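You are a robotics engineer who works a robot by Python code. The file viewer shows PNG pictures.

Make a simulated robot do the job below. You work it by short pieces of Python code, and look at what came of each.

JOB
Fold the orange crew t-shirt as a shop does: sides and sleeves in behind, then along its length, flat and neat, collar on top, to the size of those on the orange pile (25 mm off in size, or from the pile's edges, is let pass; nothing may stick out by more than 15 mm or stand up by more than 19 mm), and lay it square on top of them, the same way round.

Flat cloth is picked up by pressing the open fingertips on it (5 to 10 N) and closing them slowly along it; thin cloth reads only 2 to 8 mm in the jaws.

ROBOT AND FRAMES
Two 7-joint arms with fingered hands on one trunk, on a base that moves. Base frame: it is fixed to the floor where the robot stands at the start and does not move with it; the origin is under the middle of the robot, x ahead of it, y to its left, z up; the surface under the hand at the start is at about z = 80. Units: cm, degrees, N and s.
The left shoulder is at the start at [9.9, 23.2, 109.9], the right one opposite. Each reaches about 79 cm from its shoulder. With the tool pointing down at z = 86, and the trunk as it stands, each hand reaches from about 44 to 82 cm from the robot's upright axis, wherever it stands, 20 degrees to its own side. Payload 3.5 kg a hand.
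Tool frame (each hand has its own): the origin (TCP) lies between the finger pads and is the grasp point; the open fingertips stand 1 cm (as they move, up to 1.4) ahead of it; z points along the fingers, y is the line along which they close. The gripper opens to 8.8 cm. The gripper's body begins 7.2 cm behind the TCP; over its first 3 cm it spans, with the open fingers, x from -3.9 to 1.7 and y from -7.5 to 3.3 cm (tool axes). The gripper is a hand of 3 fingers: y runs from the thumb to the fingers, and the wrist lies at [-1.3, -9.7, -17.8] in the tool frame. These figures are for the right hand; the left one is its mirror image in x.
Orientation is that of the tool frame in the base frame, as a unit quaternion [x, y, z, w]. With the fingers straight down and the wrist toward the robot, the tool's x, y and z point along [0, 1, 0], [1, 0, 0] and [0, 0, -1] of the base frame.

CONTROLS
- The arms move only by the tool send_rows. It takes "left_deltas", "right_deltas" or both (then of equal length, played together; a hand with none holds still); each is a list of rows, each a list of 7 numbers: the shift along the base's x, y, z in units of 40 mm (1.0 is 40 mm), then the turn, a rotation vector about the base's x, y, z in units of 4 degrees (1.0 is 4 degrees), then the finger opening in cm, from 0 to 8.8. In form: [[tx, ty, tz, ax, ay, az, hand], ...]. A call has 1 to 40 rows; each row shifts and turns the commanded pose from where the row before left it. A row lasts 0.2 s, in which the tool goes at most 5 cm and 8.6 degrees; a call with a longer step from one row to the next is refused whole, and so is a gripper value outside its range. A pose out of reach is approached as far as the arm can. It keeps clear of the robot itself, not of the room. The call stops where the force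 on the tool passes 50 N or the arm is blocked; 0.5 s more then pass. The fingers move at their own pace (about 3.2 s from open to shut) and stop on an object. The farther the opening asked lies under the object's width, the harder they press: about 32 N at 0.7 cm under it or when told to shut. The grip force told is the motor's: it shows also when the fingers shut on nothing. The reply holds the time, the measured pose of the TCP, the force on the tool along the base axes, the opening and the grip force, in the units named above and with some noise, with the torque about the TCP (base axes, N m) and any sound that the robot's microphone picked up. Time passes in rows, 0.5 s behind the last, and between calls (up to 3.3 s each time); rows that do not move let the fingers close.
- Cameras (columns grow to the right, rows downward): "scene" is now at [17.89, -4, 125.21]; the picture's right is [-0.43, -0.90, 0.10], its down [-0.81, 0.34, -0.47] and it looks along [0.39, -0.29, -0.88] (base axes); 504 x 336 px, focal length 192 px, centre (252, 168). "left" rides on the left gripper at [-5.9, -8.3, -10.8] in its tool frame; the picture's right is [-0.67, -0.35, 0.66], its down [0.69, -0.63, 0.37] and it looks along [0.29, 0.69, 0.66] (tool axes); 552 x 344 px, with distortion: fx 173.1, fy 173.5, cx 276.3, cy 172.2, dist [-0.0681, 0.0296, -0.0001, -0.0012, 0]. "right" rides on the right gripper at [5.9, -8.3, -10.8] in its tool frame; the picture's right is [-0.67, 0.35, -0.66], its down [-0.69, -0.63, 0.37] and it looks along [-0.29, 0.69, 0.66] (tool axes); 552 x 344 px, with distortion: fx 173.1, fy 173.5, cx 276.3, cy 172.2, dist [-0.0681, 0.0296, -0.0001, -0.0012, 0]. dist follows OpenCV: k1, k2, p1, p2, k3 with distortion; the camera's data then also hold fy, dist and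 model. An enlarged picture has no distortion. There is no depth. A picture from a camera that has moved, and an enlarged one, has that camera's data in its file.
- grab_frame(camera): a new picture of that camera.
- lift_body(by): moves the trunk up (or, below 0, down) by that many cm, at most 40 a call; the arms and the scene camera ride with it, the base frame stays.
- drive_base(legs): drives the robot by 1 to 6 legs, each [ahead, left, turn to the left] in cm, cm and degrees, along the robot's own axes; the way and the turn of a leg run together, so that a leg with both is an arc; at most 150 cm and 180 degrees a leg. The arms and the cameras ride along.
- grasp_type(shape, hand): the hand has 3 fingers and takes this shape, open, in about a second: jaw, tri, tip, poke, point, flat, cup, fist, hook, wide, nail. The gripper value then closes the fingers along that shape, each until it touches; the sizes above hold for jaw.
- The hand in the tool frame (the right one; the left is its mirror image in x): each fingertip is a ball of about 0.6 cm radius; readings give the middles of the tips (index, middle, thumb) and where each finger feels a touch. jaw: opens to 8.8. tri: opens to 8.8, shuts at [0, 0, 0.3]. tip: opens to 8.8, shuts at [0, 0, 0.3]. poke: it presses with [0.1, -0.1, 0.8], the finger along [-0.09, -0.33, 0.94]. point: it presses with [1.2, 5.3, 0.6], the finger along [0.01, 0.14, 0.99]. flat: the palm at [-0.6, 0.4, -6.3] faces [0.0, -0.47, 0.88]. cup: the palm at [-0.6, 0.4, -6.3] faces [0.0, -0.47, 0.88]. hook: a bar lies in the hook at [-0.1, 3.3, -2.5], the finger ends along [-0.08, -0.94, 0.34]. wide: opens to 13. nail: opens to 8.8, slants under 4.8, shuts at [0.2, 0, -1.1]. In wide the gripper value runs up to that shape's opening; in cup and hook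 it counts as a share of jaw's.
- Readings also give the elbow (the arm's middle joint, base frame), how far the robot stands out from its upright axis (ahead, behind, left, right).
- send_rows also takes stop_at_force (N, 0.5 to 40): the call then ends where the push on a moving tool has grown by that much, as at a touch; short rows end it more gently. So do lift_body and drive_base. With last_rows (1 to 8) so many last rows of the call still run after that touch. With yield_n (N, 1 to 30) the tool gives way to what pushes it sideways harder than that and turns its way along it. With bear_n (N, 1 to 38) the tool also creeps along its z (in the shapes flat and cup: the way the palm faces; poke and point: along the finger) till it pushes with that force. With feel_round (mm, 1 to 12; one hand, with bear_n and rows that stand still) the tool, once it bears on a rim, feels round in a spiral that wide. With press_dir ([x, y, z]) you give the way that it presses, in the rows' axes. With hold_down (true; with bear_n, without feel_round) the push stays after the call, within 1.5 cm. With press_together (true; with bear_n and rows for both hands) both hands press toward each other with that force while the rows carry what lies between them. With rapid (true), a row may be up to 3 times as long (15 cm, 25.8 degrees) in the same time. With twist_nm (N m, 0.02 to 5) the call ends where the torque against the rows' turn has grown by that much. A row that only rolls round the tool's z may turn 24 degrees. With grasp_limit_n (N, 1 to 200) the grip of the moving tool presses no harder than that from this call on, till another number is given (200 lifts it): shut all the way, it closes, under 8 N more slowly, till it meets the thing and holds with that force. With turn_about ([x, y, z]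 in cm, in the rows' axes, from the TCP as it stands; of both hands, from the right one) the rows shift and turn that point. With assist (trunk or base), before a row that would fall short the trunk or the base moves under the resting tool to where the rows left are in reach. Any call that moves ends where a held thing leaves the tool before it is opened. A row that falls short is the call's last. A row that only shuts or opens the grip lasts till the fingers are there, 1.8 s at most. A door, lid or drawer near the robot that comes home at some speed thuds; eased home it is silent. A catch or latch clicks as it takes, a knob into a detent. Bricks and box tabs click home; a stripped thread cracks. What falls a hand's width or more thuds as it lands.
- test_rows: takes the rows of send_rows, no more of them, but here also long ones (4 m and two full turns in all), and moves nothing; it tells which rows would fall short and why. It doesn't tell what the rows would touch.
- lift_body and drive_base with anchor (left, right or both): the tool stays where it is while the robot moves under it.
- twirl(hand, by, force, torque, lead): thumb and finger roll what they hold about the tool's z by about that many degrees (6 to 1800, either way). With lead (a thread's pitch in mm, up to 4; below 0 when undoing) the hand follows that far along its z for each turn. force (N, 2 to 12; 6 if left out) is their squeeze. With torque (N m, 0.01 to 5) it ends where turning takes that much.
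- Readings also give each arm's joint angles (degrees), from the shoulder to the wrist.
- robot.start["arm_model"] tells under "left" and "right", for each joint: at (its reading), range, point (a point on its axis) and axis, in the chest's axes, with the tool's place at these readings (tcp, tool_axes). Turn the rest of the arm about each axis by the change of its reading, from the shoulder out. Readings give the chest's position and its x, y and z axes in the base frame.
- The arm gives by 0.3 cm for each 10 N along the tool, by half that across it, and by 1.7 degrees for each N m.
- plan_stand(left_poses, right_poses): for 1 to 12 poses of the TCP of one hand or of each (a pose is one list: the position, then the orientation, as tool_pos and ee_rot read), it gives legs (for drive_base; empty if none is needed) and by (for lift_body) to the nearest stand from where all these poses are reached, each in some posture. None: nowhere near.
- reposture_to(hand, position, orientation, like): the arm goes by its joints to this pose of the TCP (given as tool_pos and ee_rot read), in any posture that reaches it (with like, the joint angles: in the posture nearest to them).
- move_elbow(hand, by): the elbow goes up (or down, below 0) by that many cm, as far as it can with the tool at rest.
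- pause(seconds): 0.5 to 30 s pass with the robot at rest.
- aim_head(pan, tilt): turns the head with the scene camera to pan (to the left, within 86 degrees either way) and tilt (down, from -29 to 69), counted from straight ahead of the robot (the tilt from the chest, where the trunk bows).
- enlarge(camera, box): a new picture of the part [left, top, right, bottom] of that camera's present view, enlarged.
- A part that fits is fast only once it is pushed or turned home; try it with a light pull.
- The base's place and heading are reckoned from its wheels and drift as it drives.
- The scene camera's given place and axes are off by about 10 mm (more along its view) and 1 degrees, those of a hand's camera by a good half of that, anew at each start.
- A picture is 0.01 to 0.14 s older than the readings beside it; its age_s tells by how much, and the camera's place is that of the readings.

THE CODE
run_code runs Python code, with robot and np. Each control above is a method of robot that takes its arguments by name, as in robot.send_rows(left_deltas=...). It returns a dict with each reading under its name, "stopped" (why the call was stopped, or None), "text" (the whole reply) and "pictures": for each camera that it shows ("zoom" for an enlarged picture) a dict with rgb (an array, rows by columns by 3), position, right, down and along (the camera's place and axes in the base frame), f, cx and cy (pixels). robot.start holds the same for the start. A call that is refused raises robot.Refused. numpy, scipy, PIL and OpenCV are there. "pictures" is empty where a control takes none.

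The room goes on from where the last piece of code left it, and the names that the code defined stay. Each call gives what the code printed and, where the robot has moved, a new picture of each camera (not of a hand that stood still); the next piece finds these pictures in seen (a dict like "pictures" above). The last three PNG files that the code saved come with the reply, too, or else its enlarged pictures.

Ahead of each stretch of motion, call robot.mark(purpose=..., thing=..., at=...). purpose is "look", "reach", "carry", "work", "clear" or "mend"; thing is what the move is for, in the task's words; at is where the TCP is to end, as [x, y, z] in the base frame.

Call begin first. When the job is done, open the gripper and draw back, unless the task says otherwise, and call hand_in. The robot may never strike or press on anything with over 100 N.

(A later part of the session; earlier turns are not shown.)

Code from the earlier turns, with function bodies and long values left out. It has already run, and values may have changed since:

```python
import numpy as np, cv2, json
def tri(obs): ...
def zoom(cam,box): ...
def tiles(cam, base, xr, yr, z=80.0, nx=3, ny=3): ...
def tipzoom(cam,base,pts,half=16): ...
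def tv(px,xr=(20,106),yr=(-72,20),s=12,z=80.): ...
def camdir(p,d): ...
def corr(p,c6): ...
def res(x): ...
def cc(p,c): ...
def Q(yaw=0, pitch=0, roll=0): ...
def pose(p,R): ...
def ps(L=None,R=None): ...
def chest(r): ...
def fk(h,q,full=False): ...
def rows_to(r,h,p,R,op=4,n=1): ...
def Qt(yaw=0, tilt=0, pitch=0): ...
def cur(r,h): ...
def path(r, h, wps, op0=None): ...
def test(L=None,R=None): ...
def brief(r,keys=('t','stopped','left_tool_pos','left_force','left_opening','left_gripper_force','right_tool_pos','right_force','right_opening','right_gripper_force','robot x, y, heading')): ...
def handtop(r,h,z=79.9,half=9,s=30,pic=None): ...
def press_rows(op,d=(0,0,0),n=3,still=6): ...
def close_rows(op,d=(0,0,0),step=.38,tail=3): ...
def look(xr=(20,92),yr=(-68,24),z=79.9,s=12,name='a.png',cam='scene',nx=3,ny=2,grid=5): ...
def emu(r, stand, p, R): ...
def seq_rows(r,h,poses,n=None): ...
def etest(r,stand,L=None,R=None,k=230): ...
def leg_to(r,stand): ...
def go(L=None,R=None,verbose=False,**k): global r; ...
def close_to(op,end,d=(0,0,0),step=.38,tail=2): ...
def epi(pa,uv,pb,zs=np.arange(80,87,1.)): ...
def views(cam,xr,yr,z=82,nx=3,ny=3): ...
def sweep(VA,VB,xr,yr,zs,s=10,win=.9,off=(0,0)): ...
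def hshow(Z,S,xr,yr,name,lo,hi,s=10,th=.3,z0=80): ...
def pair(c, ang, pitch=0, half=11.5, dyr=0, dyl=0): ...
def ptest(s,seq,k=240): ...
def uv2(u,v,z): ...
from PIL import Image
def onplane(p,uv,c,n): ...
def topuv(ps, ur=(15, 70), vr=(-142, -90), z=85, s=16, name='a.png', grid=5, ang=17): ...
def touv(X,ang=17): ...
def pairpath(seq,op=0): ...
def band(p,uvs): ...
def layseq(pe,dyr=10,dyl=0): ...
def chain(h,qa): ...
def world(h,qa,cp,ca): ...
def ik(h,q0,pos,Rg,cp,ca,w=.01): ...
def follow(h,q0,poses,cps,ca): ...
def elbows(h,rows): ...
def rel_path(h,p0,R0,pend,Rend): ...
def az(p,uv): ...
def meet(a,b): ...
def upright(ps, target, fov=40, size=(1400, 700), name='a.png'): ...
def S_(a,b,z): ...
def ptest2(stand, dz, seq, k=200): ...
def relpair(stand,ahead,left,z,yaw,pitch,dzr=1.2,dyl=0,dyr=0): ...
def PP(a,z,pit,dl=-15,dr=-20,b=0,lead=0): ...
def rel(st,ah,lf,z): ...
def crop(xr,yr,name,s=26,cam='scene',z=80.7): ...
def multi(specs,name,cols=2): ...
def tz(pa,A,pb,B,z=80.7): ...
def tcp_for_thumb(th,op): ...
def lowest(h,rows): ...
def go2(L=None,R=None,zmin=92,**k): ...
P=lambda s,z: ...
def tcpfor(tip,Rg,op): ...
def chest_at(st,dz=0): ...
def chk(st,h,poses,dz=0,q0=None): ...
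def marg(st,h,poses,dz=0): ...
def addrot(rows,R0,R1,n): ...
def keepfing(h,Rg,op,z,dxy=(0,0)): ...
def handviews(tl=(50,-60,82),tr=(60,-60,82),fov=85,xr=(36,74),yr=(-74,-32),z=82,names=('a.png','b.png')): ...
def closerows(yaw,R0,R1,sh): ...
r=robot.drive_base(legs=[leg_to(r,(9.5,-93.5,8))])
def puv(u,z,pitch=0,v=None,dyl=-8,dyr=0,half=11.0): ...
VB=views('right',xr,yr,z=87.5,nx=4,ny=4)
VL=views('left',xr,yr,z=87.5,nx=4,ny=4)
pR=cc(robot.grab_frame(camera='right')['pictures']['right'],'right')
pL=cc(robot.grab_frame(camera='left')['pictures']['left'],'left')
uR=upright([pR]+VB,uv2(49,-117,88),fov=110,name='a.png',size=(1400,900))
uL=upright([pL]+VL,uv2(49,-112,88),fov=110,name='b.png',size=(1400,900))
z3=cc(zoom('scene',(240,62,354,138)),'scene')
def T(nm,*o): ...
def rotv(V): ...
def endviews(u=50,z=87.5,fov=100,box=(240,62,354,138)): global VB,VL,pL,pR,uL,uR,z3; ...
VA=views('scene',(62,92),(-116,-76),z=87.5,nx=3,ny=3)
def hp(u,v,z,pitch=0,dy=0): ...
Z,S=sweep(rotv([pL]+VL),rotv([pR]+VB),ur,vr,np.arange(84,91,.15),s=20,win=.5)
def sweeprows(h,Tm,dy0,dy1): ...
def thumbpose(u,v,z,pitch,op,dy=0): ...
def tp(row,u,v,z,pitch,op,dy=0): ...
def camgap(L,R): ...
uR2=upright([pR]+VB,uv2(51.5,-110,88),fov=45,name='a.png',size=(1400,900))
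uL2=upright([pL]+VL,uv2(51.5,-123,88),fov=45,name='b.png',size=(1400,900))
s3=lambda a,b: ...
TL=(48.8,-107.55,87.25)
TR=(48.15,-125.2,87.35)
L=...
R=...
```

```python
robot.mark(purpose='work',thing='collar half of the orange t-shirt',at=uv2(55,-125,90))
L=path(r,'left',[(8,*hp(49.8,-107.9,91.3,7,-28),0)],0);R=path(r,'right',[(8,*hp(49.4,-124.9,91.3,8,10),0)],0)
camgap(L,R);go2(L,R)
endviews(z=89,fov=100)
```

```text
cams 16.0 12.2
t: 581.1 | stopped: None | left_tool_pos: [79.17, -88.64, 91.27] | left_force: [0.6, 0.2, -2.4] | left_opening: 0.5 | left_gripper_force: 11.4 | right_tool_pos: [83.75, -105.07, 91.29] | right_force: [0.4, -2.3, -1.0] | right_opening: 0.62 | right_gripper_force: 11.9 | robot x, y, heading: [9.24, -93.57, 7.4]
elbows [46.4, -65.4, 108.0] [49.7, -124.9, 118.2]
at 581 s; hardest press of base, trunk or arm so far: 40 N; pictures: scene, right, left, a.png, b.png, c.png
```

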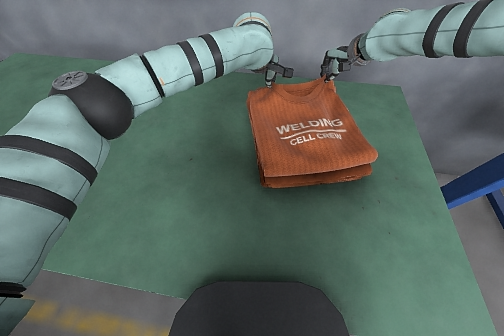

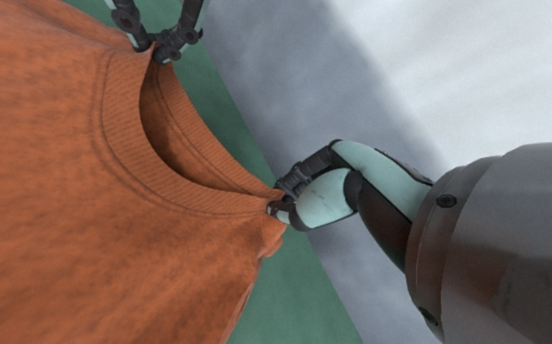

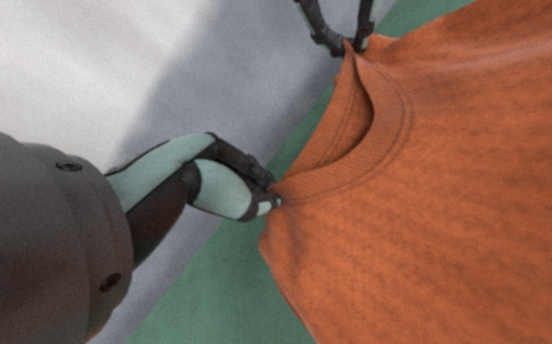

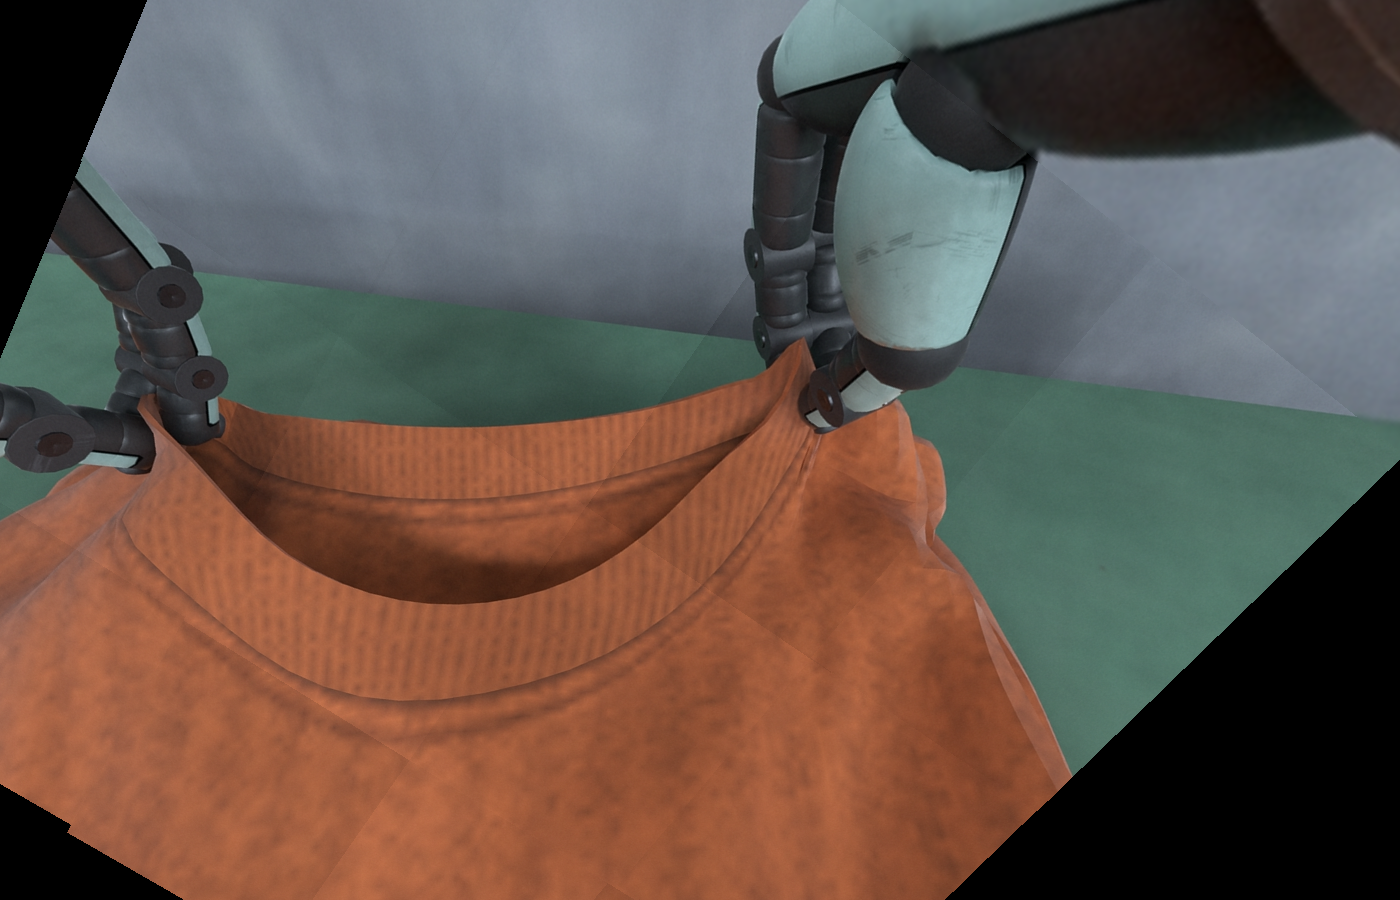

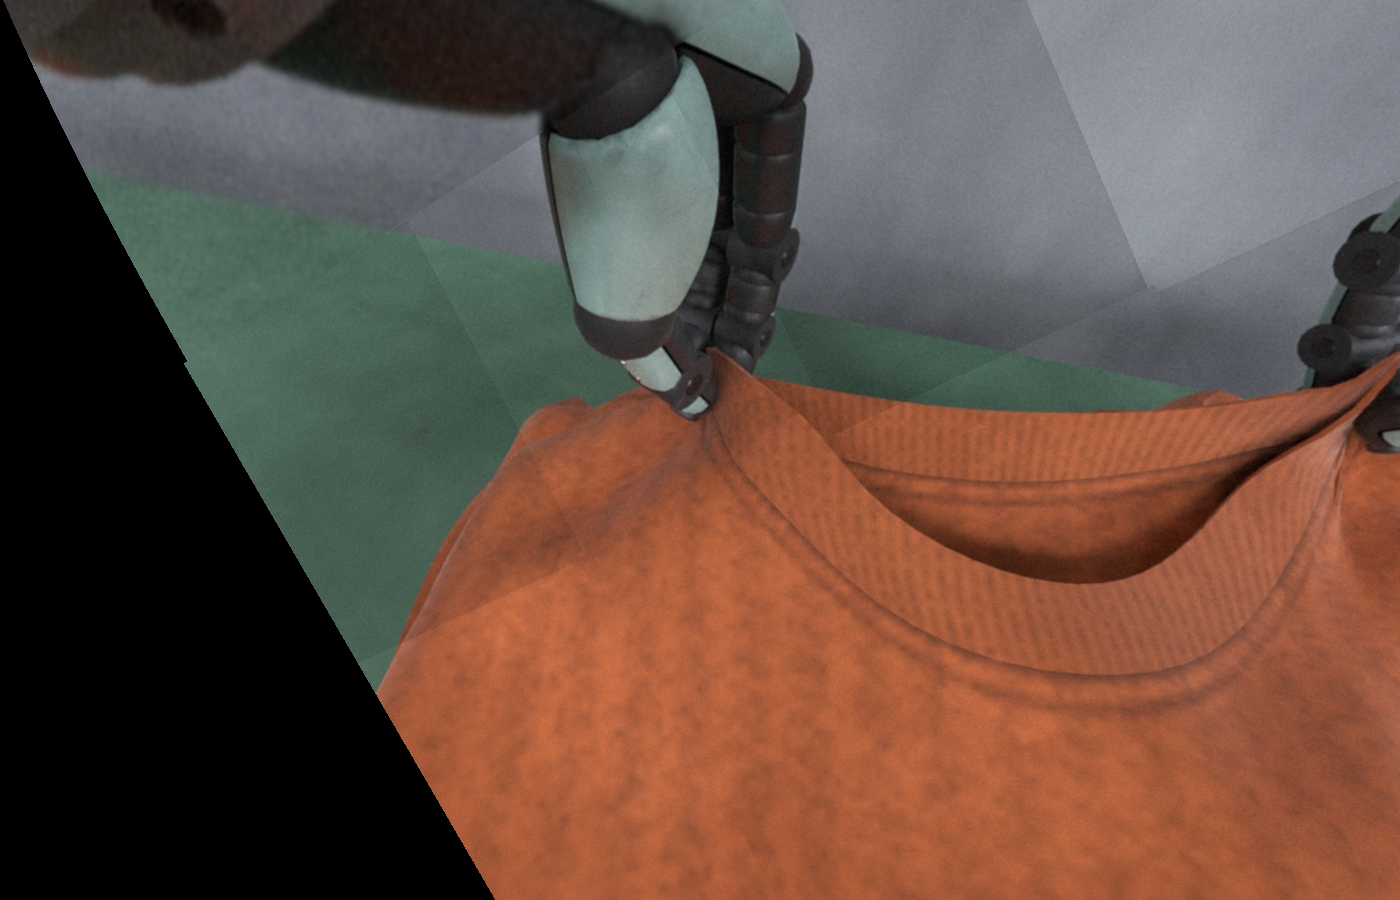

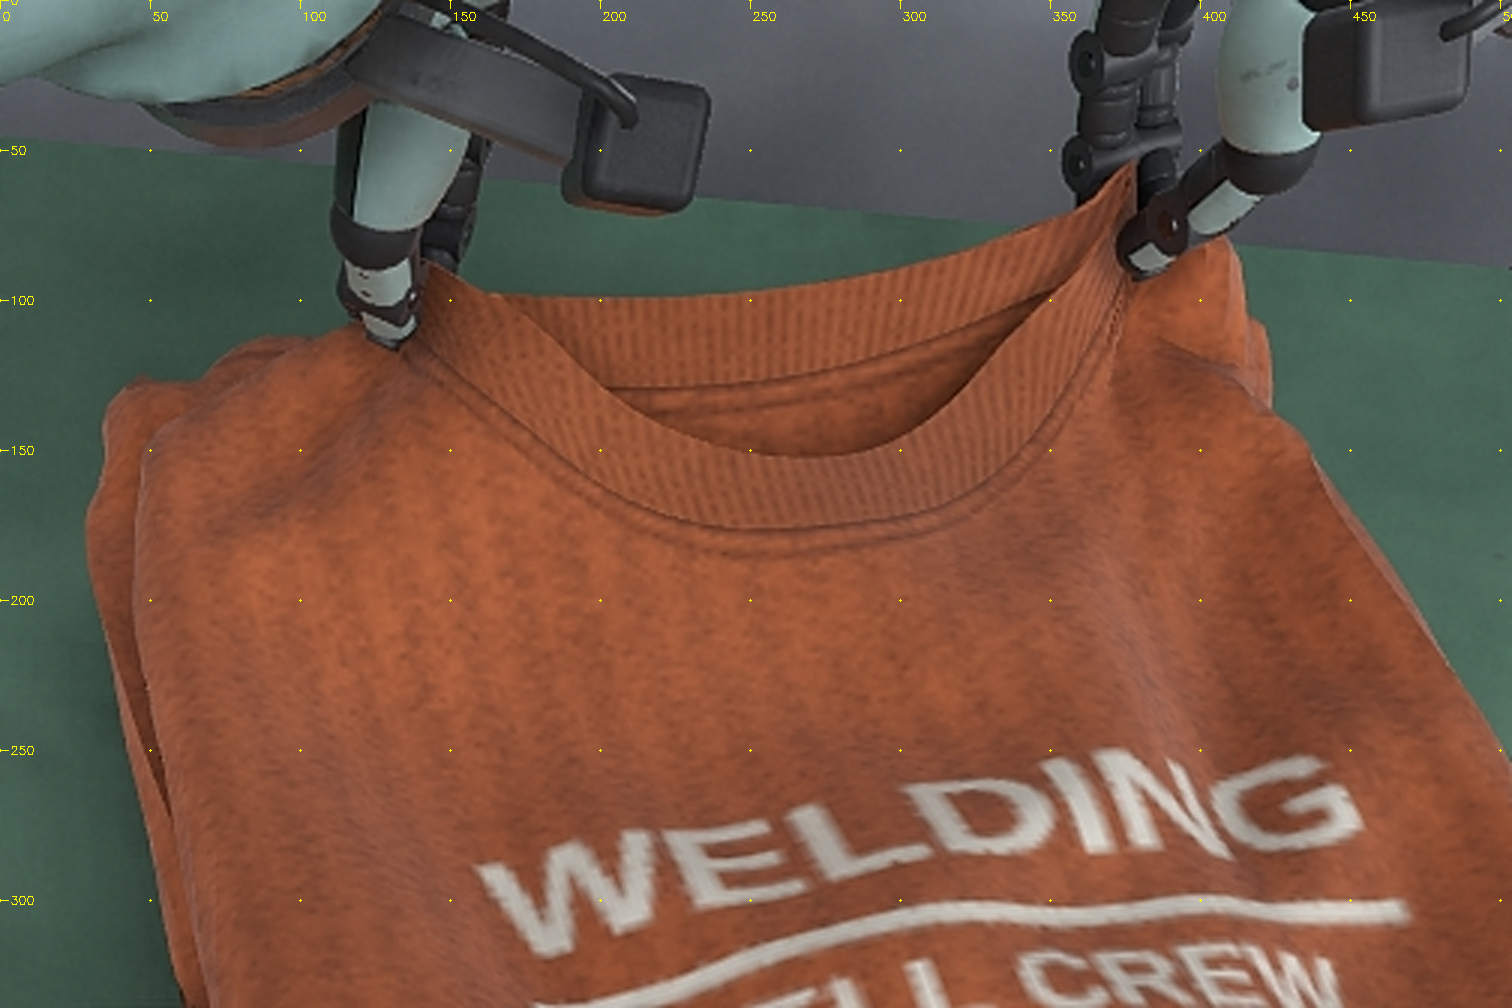

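```python
def pileview(name,z=86.5,ur=(14,64),vr=(-136,-95),s=18,grid=5):
    V=views('scene',(45,95),(-125,-74),z=z,nx=3,ny=3);topuv(V,ur=ur,vr=vr,z=z,s=s,name=name,grid=grid);return V
V0=pileview('a.png')
L=path(r,'left',[(9,*hp(53.0,-107.8,91.3,3,-26),0)],0);R=path(r,'right',[(9,*hp(53.0,-124.8,91.3,4,8),0)],0)
go2(L,R)
V1=pileview('b.png')
```

```text
t: 583.5 | stopped: None | left_tool_pos: [82.32, -87.61, 91.28] | left_force: [0.2, -0.9, -1.5] | left_opening: 0.5 | left_gripper_force: 11.5 | right_tool_pos: [87.19, -103.82, 91.29] | right_force: [-2.2, -0.9, -1.7] | right_opening: 0.62 | right_gripper_force: 12.1 | robot x, y, heading: [9.24, -93.57, 7.4]
elbows [46.6, -70.3, 108.4] [51.6, -120.9, 114.9]
at 584 s; hardest press of base, trunk or arm so far: 40 N; pictures: scene, right, left, a.png, b.png
```

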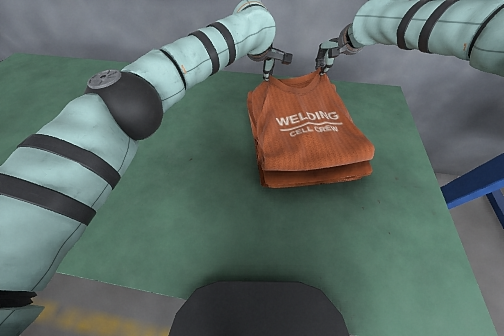

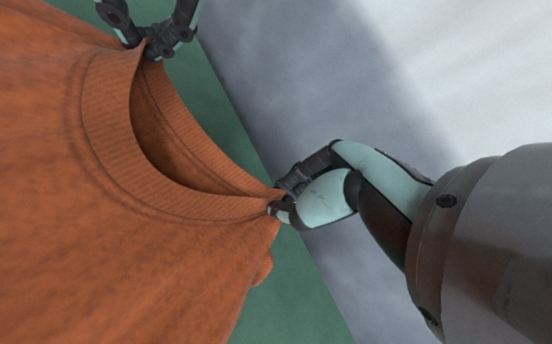

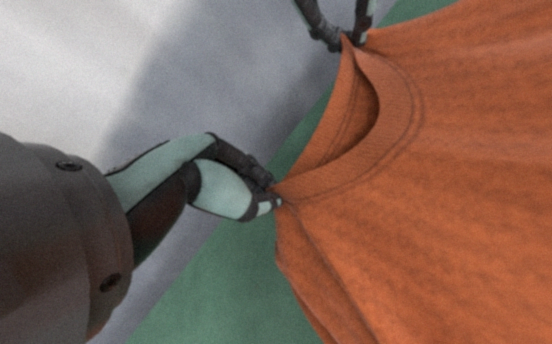

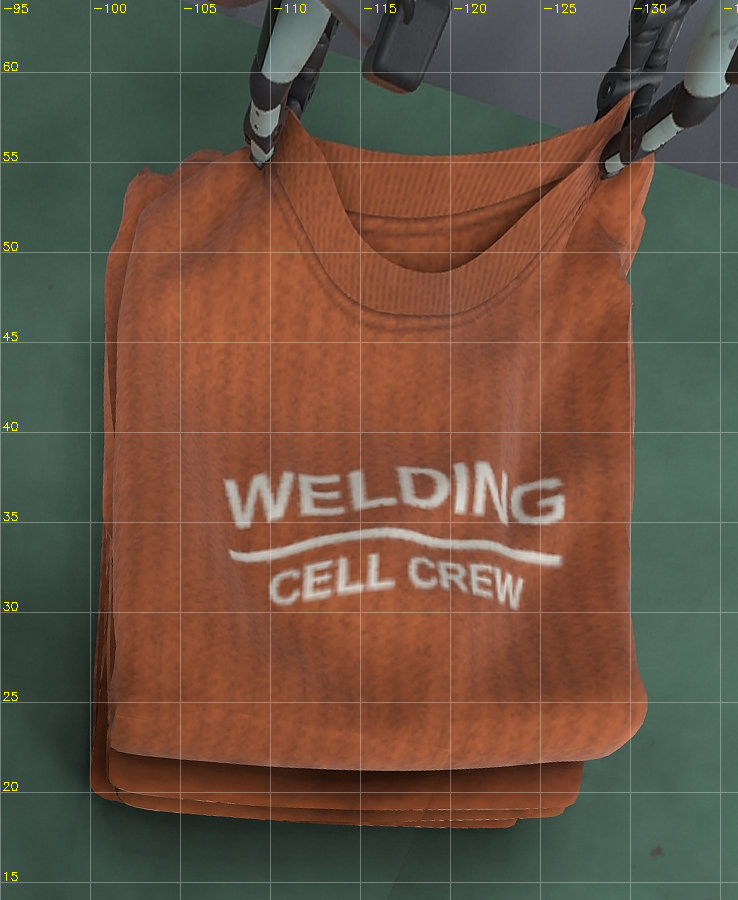

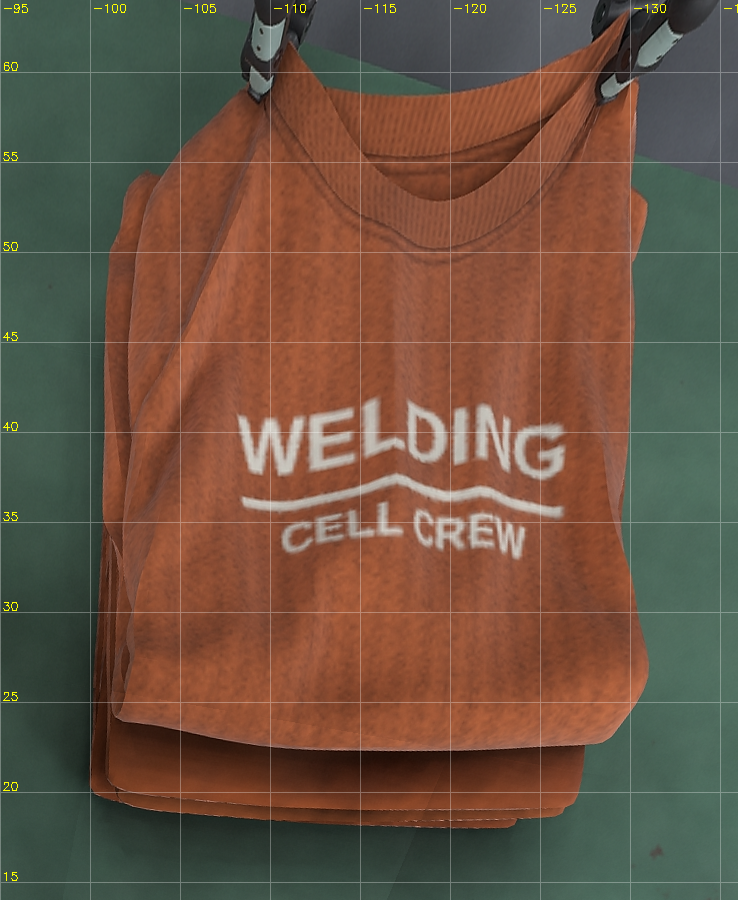

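```python
L=path(r,'left',[(9,*hp(55.6,-107.3,90.0,6,-24),0)],0);R=path(r,'right',[(9,*hp(55.9,-124.8,90.0,6,8),0)],0)
test(L,R)
go2(L,R)
V1=pileview('d.png',ur=(14,68))
endviews(u=54,z=88,fov=100)
V1=pileview('c.png',ur=(14,68))
```

```text
every row is in reach
left fingertips at the last pose, as now bent (base frame): [[85.3, -86.9, 89.8], [85.1, -85.5, 90.0], [84.3, -86.3, 90.0]]
right fingertips at the last pose, as now bent (base frame): [[90.5, -102.3, 89.7], [90.9, -103.5, 89.8], [89.6, -103.1, 89.9]]
t: 591.0 | stopped: None | left_tool_pos: [84.64, -86.36, 90.0] | left_force: [0.1, -0.6, -0.3] | left_opening: 0.5 | left_gripper_force: 11.7 | right_tool_pos: [90.01, -103.02, 89.97] | right_force: [-0.2, -0.7, 0.4] | right_opening: 0.62 | right_gripper_force: 12.3 | robot x, y, heading: [9.24, -93.57, 7.4]
elbows [46.4, -72.4, 107.7] [52.5, -117.5, 111.1]
at 599 s; hardest press of base, trunk or arm so far: 40 N; pictures: scene, right, left, a.png, b.png, c.png
```

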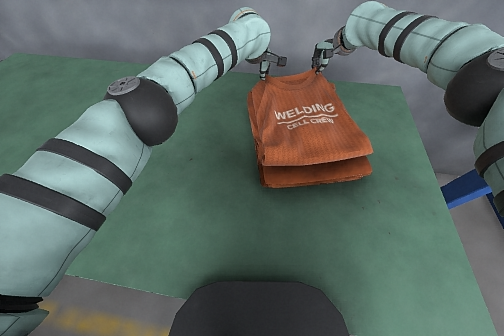

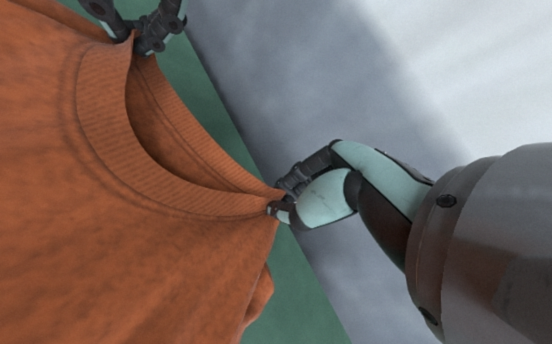

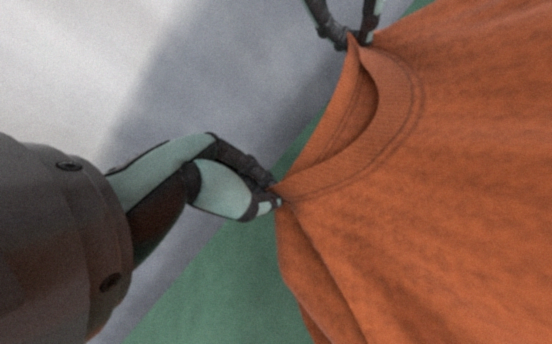

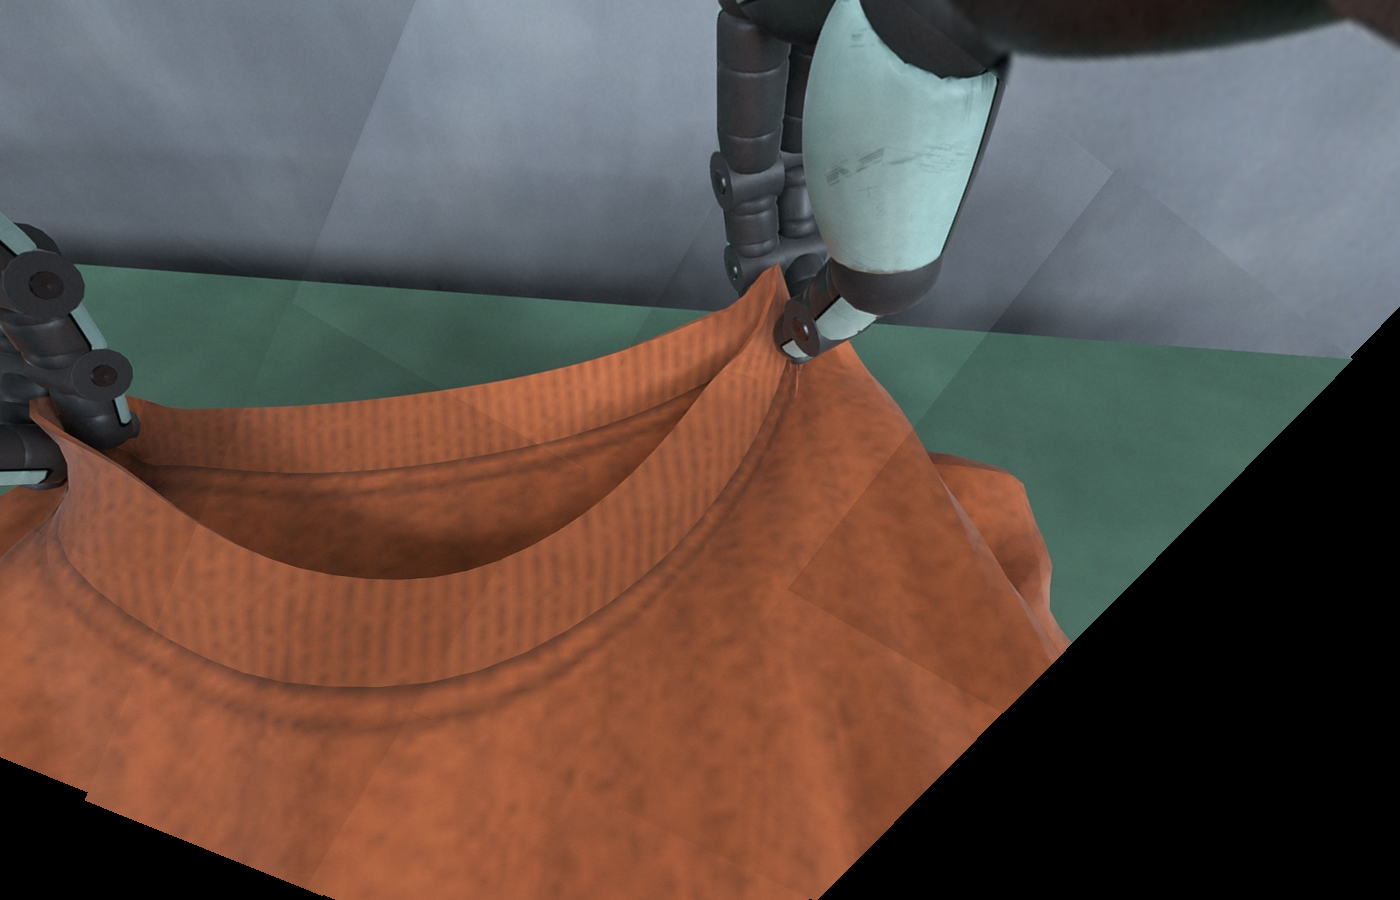

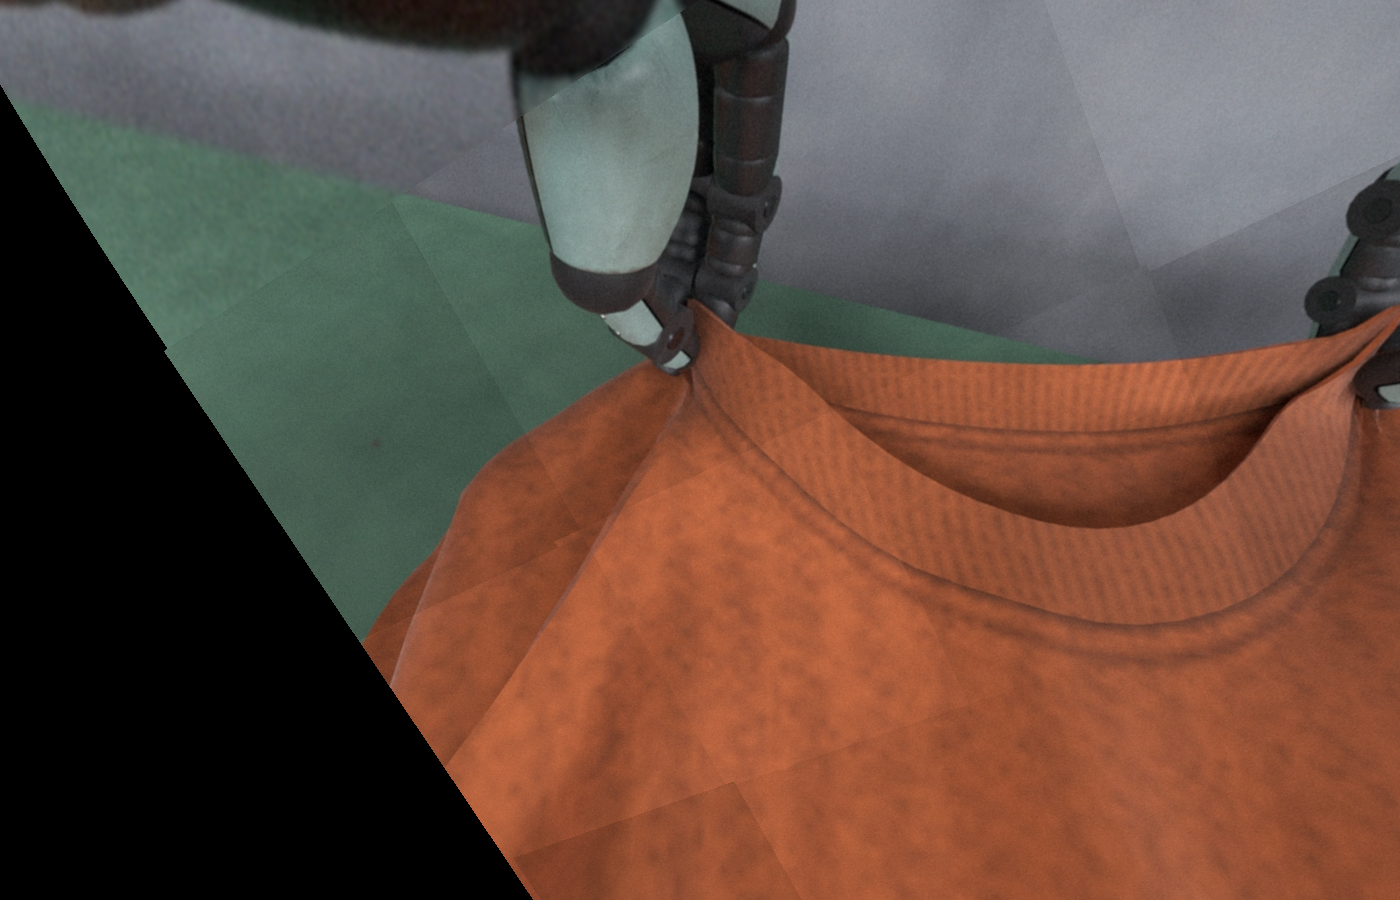

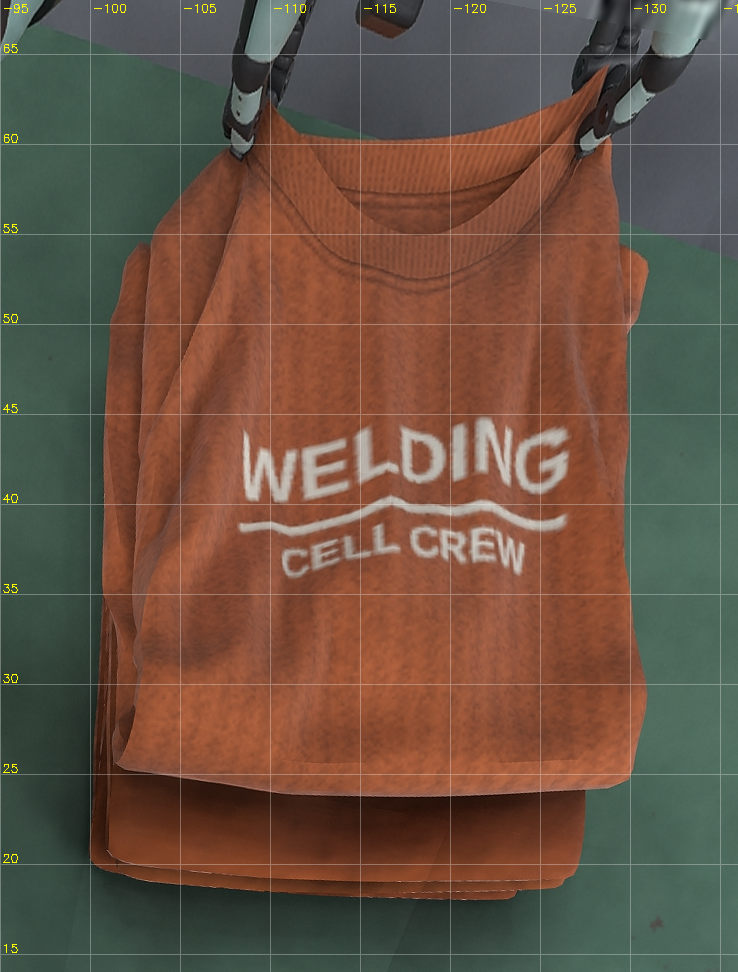

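```python
robot.mark(purpose='clear',thing='collar of the orange t-shirt',at=uv2(45,-124,98))
L=path(r,'left',[(4,*hp(55.5,-106.6,88.9,6,-22),0),tp(9,54.9,-106.4,88.8,8,2.8,-22),tp(11,54.9,-106.4,88.8,8,2.8,-22),tp(15,53.6,-106,92.5,8,3.2,-20),(22,*hp(44,-105.5,98,5,-8),4)],0)
R=path(r,'right',[(4,*hp(55.8,-125.0,88.9,6,8),0),tp(9,55.2,-125.1,88.8,8,2.8,8),tp(11,55.2,-125.1,88.8,8,2.8,8),tp(15,53.9,-125.1,92.5,8,3.2,6),(22,*hp(44,-125,98,5,0),4)],0)
for rows in(L,R):
    for i in range(4): rows[i][6]=0.0
    for i in range(4,9): rows[i][6]=float(np.linspace(1.0,2.8,5)[i-4])
camgap(L,R);go2(L,R)
V1=pileview('a.png',ur=(14,66))
z=zoom('scene',(225,70,405,190));Image.fromarray(z['rgb']).resize((1260,840)).save('b.png')
```

```text
cams 11.6 9.1
t: 605.6 | stopped: None | left_tool_pos: [72.68, -87.97, 97.98] | left_force: [-0.3, 0.4, -0.3] | left_opening: 3.79 | left_gripper_force: 0.0 | right_tool_pos: [78.63, -106.65, 98.03] | right_force: [0.3, -1.2, -0.3] | right_opening: 3.94 | right_gripper_force: 0.1 | robot x, y, heading: [9.24, -93.57, 7.4]
elbows [45.9, -63.9, 113.4] [45.8, -127.1, 124.8]
at 606 s; hardest press of base, trunk or arm so far: 40 N; pictures: scene, right, left, a.png, b.png
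```

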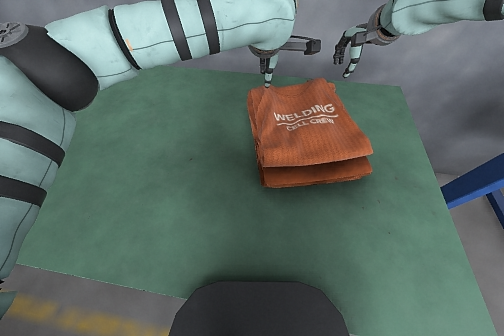

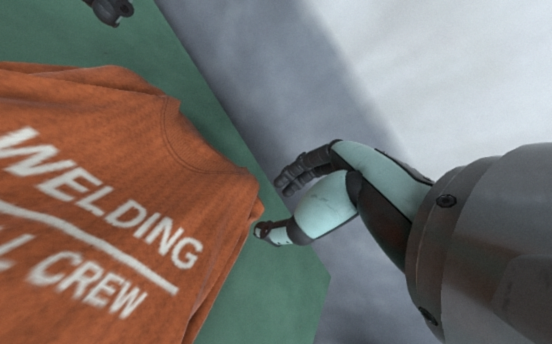

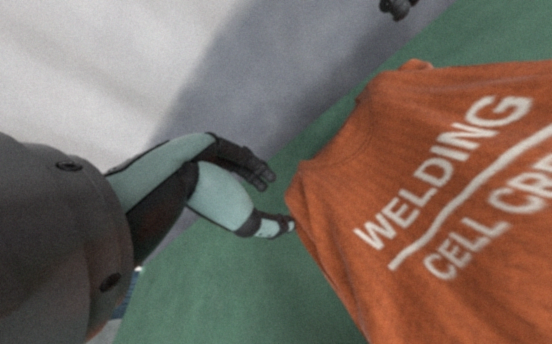

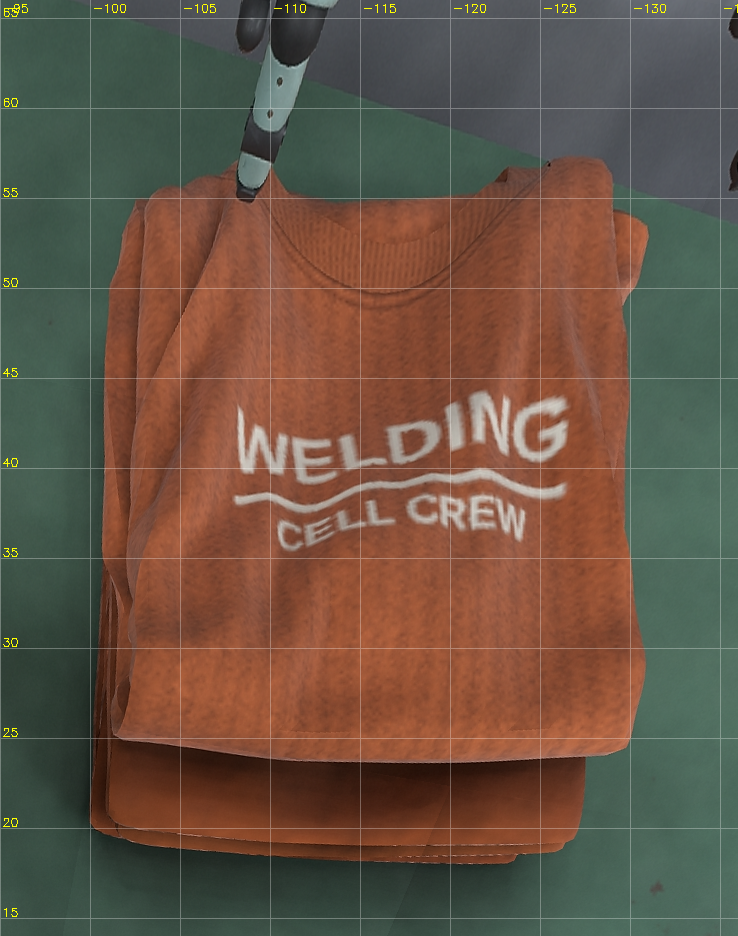

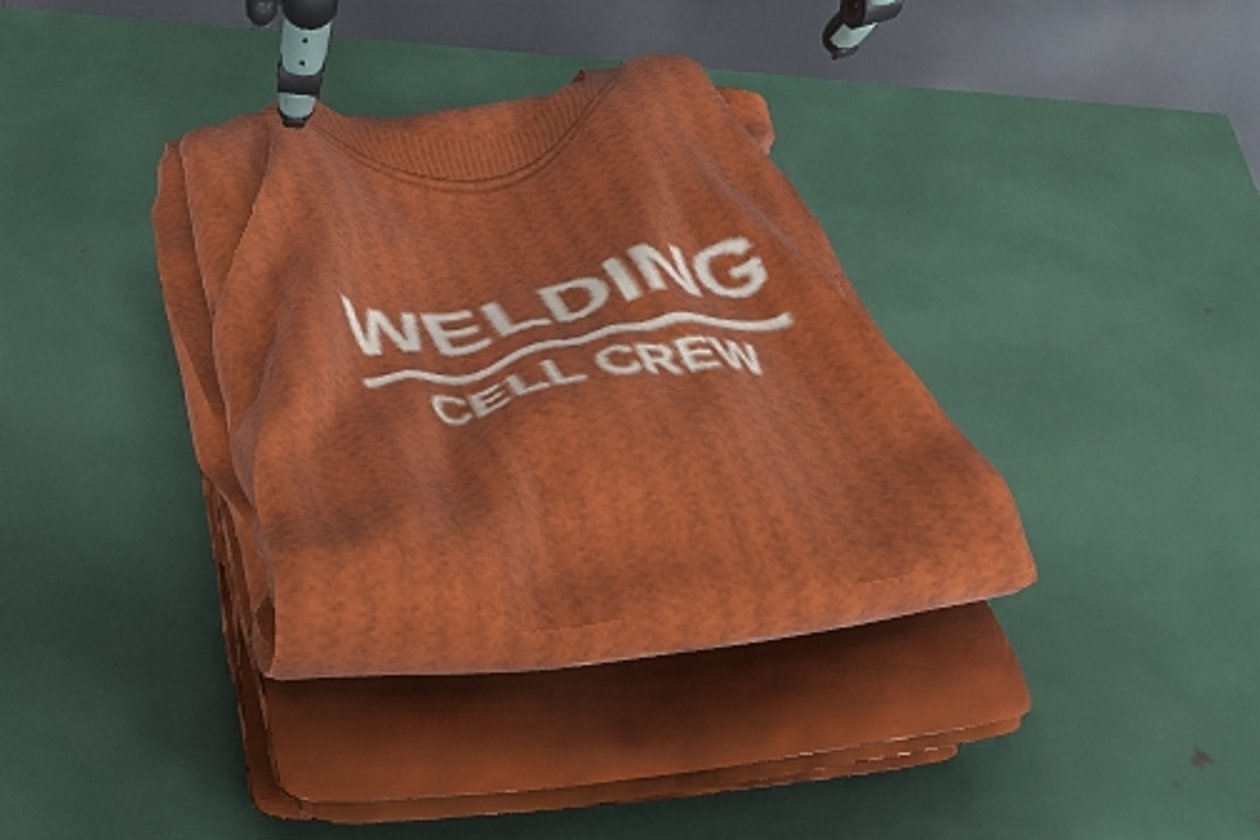

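```python
def hmap(ur=(18,60),vr=(-133,-98),name='a.png',lo=85,hi=91,names=None,win=.8):
    global VA,VB,VL,pR,pL,Z,S
    xr=(48,92);yr=(-122,-76)
    VA=views('scene',xr,yr,z=87.5,nx=3,ny=3);VB=views('right',xr,yr,z=87.5,nx=4,ny=4);VL=views('left',xr,yr,z=87.5,nx=4,ny=4)
    pR=cc(robot.grab_frame(camera='right')['pictures']['right'],'right');pL=cc(robot.grab_frame(camera='left')['pictures']['left'],'left')
    zs=np.arange(84,91.6,.15);A,B,C=rotv(VA),rotv([pL]+VL),rotv([pR]+VB)
    res=[sweep(a,b,ur,vr,zs,s=10,win=win) for a,b in((A,B),(A,C),(B,C))]
    Zs=np.array([x[0] for x in res]);Ss=np.array([x[1] for x in res]);i=Ss.argmax(0)
    Z=np.take_along_axis(Zs,i[None],0)[0];S=Ss.max(0);hshow(Z,S,ur,vr,name,lo,hi,z0=85.3,th=.4)
    if names:
        topuv([pL]+VL,ur=ur,vr=vr,z=88,s=20,name=names[0]);topuv([pR]+VB,ur=ur,vr=vr,z=88,s=20,name=names[1])
hmap(names=('b.png','c.png'))
```

```text
at 606 s; hardest press of base, trunk or arm so far: 40 N; pictures: a.png, b.png, c.png
```

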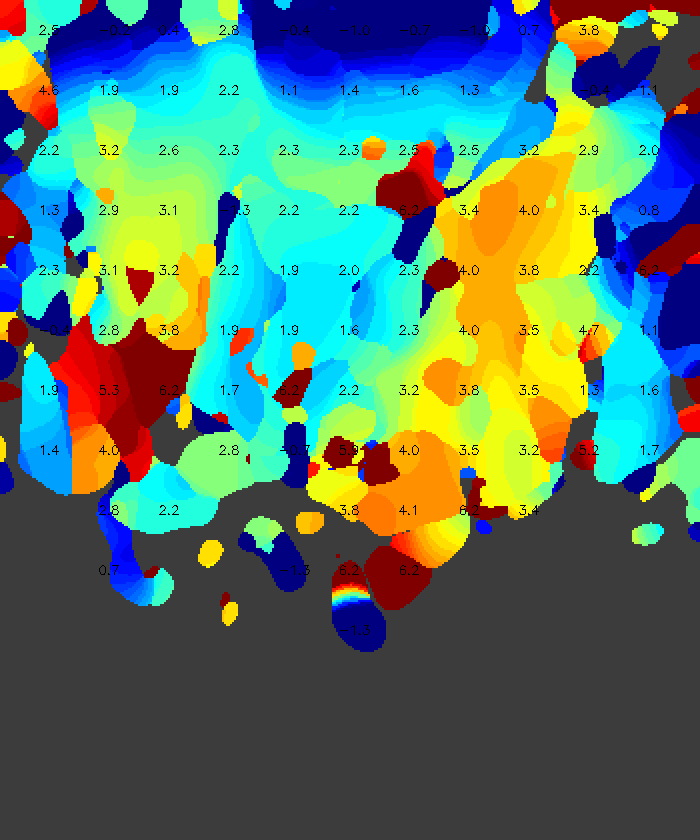

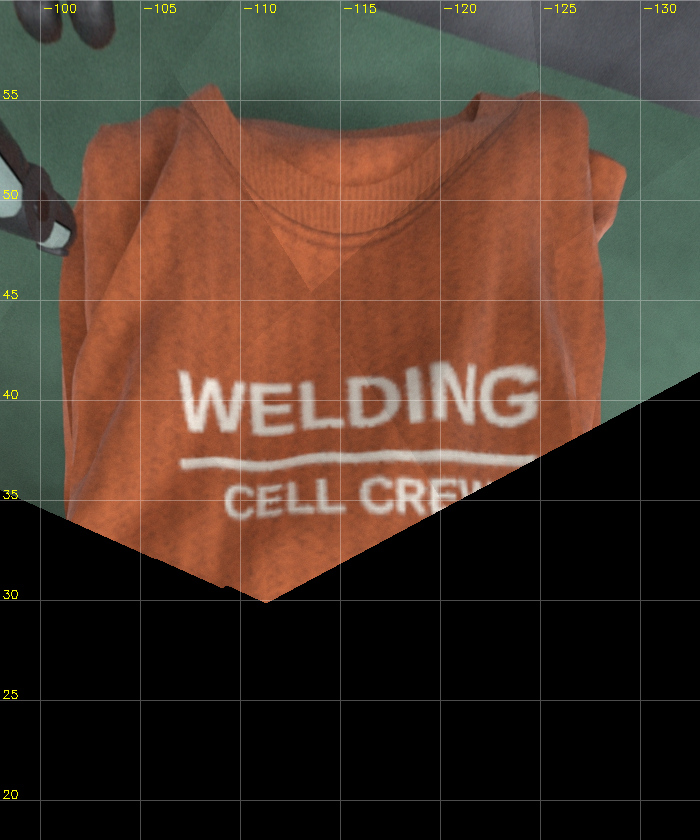

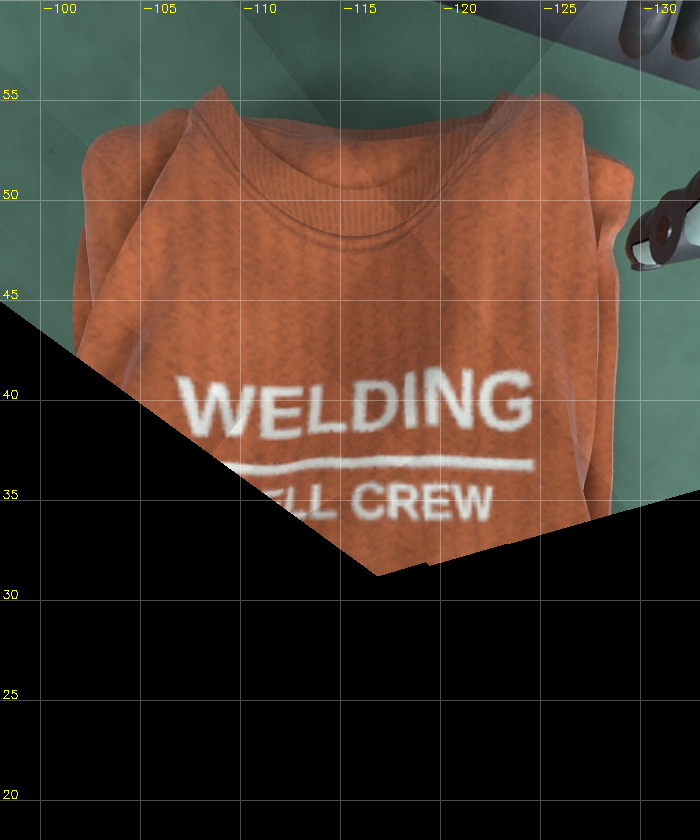

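```python
op=4.0
robot.mark(purpose='reach',thing='fold of the orange t-shirt',at=uv2(24.8,-125,87.2))
L=path(r,'left',[tp(9,22.9,-105.2,92,10,op,-8),tp(15,22.7,-105.2,86.5,12,op,-8)],3.8)
R=path(r,'right',[tp(9,22.4,-125.2,92,10,op,2),tp(15,22.2,-125.2,86.5,12,op,2)],3.9)
camgap(L,R);elbows('left',L);elbows('right',R)
go2(L,R)
for h in('left','right'):
    p,Rg=cur(r,h);print(h,[touv(p+Rg.apply(t)).round(1) for t in r[h+'_fingertips']])
def foldviews(u=28,z=87.5,fov=100):
    global uR,uL,VB,VL,pR,pL
    xr=(48,92);yr=(-122,-76)
    VB=views('right',xr,yr,z=z,nx=4,ny=4);VL=views('left',xr,yr,z=z,nx=4,ny=4)
    pR=cc(robot.grab_frame(camera='right')['pictures']['right'],'right');pL=cc(robot.grab_frame(camera='left')['pictures']['left'],'left')
    uR=upright([pR]+VB,uv2(u,-122,z),fov=fov,name='a.png',size=(1400,900));uL=upright([pL]+VL,uv2(u,-108,z),fov=fov,name='b.png',size=(1400,900))
foldviews()
```

```text
cams 9.2 9.2
left lowest elbow [ 46.6 -67.8 112.4] lowest wrist [ 41.7 -94.4 102.7]
right lowest elbow [  38.2 -139.5  118.9] lowest wrist [  48.2 -117.9  102.7]
t: 609.8 | stopped: None | left_tool_pos: [54.95, -93.61, 87.4] | left_force: [0.3, -0.2, 1.9] | left_opening: 3.98 | left_gripper_force: 0.1 | right_tool_pos: [60.16, -112.43, 87.28] | right_force: [-1.3, -1.9, 0.8] | right_opening: 3.95 | right_gripper_force: 0.0 | robot x, y, heading: [9.24, -93.57, 7.4]
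elbows [46.4, -67.8, 112.8] [37.8, -139.8, 118.6]
left [array([  27.7, -106.4,   87.7]), array([  27.9, -105.1,   87.7]), array([  22.8, -105.3,   86.6])]
right [array([  27.3, -124.5,   87.5]), array([  27.2, -126. ,   87.5]), array([  22.2, -125.2,   86.6])]
at 611 s; hardest press of base, trunk or arm so far: 40 N; pictures: scene, right, left, a.png, b.png
```

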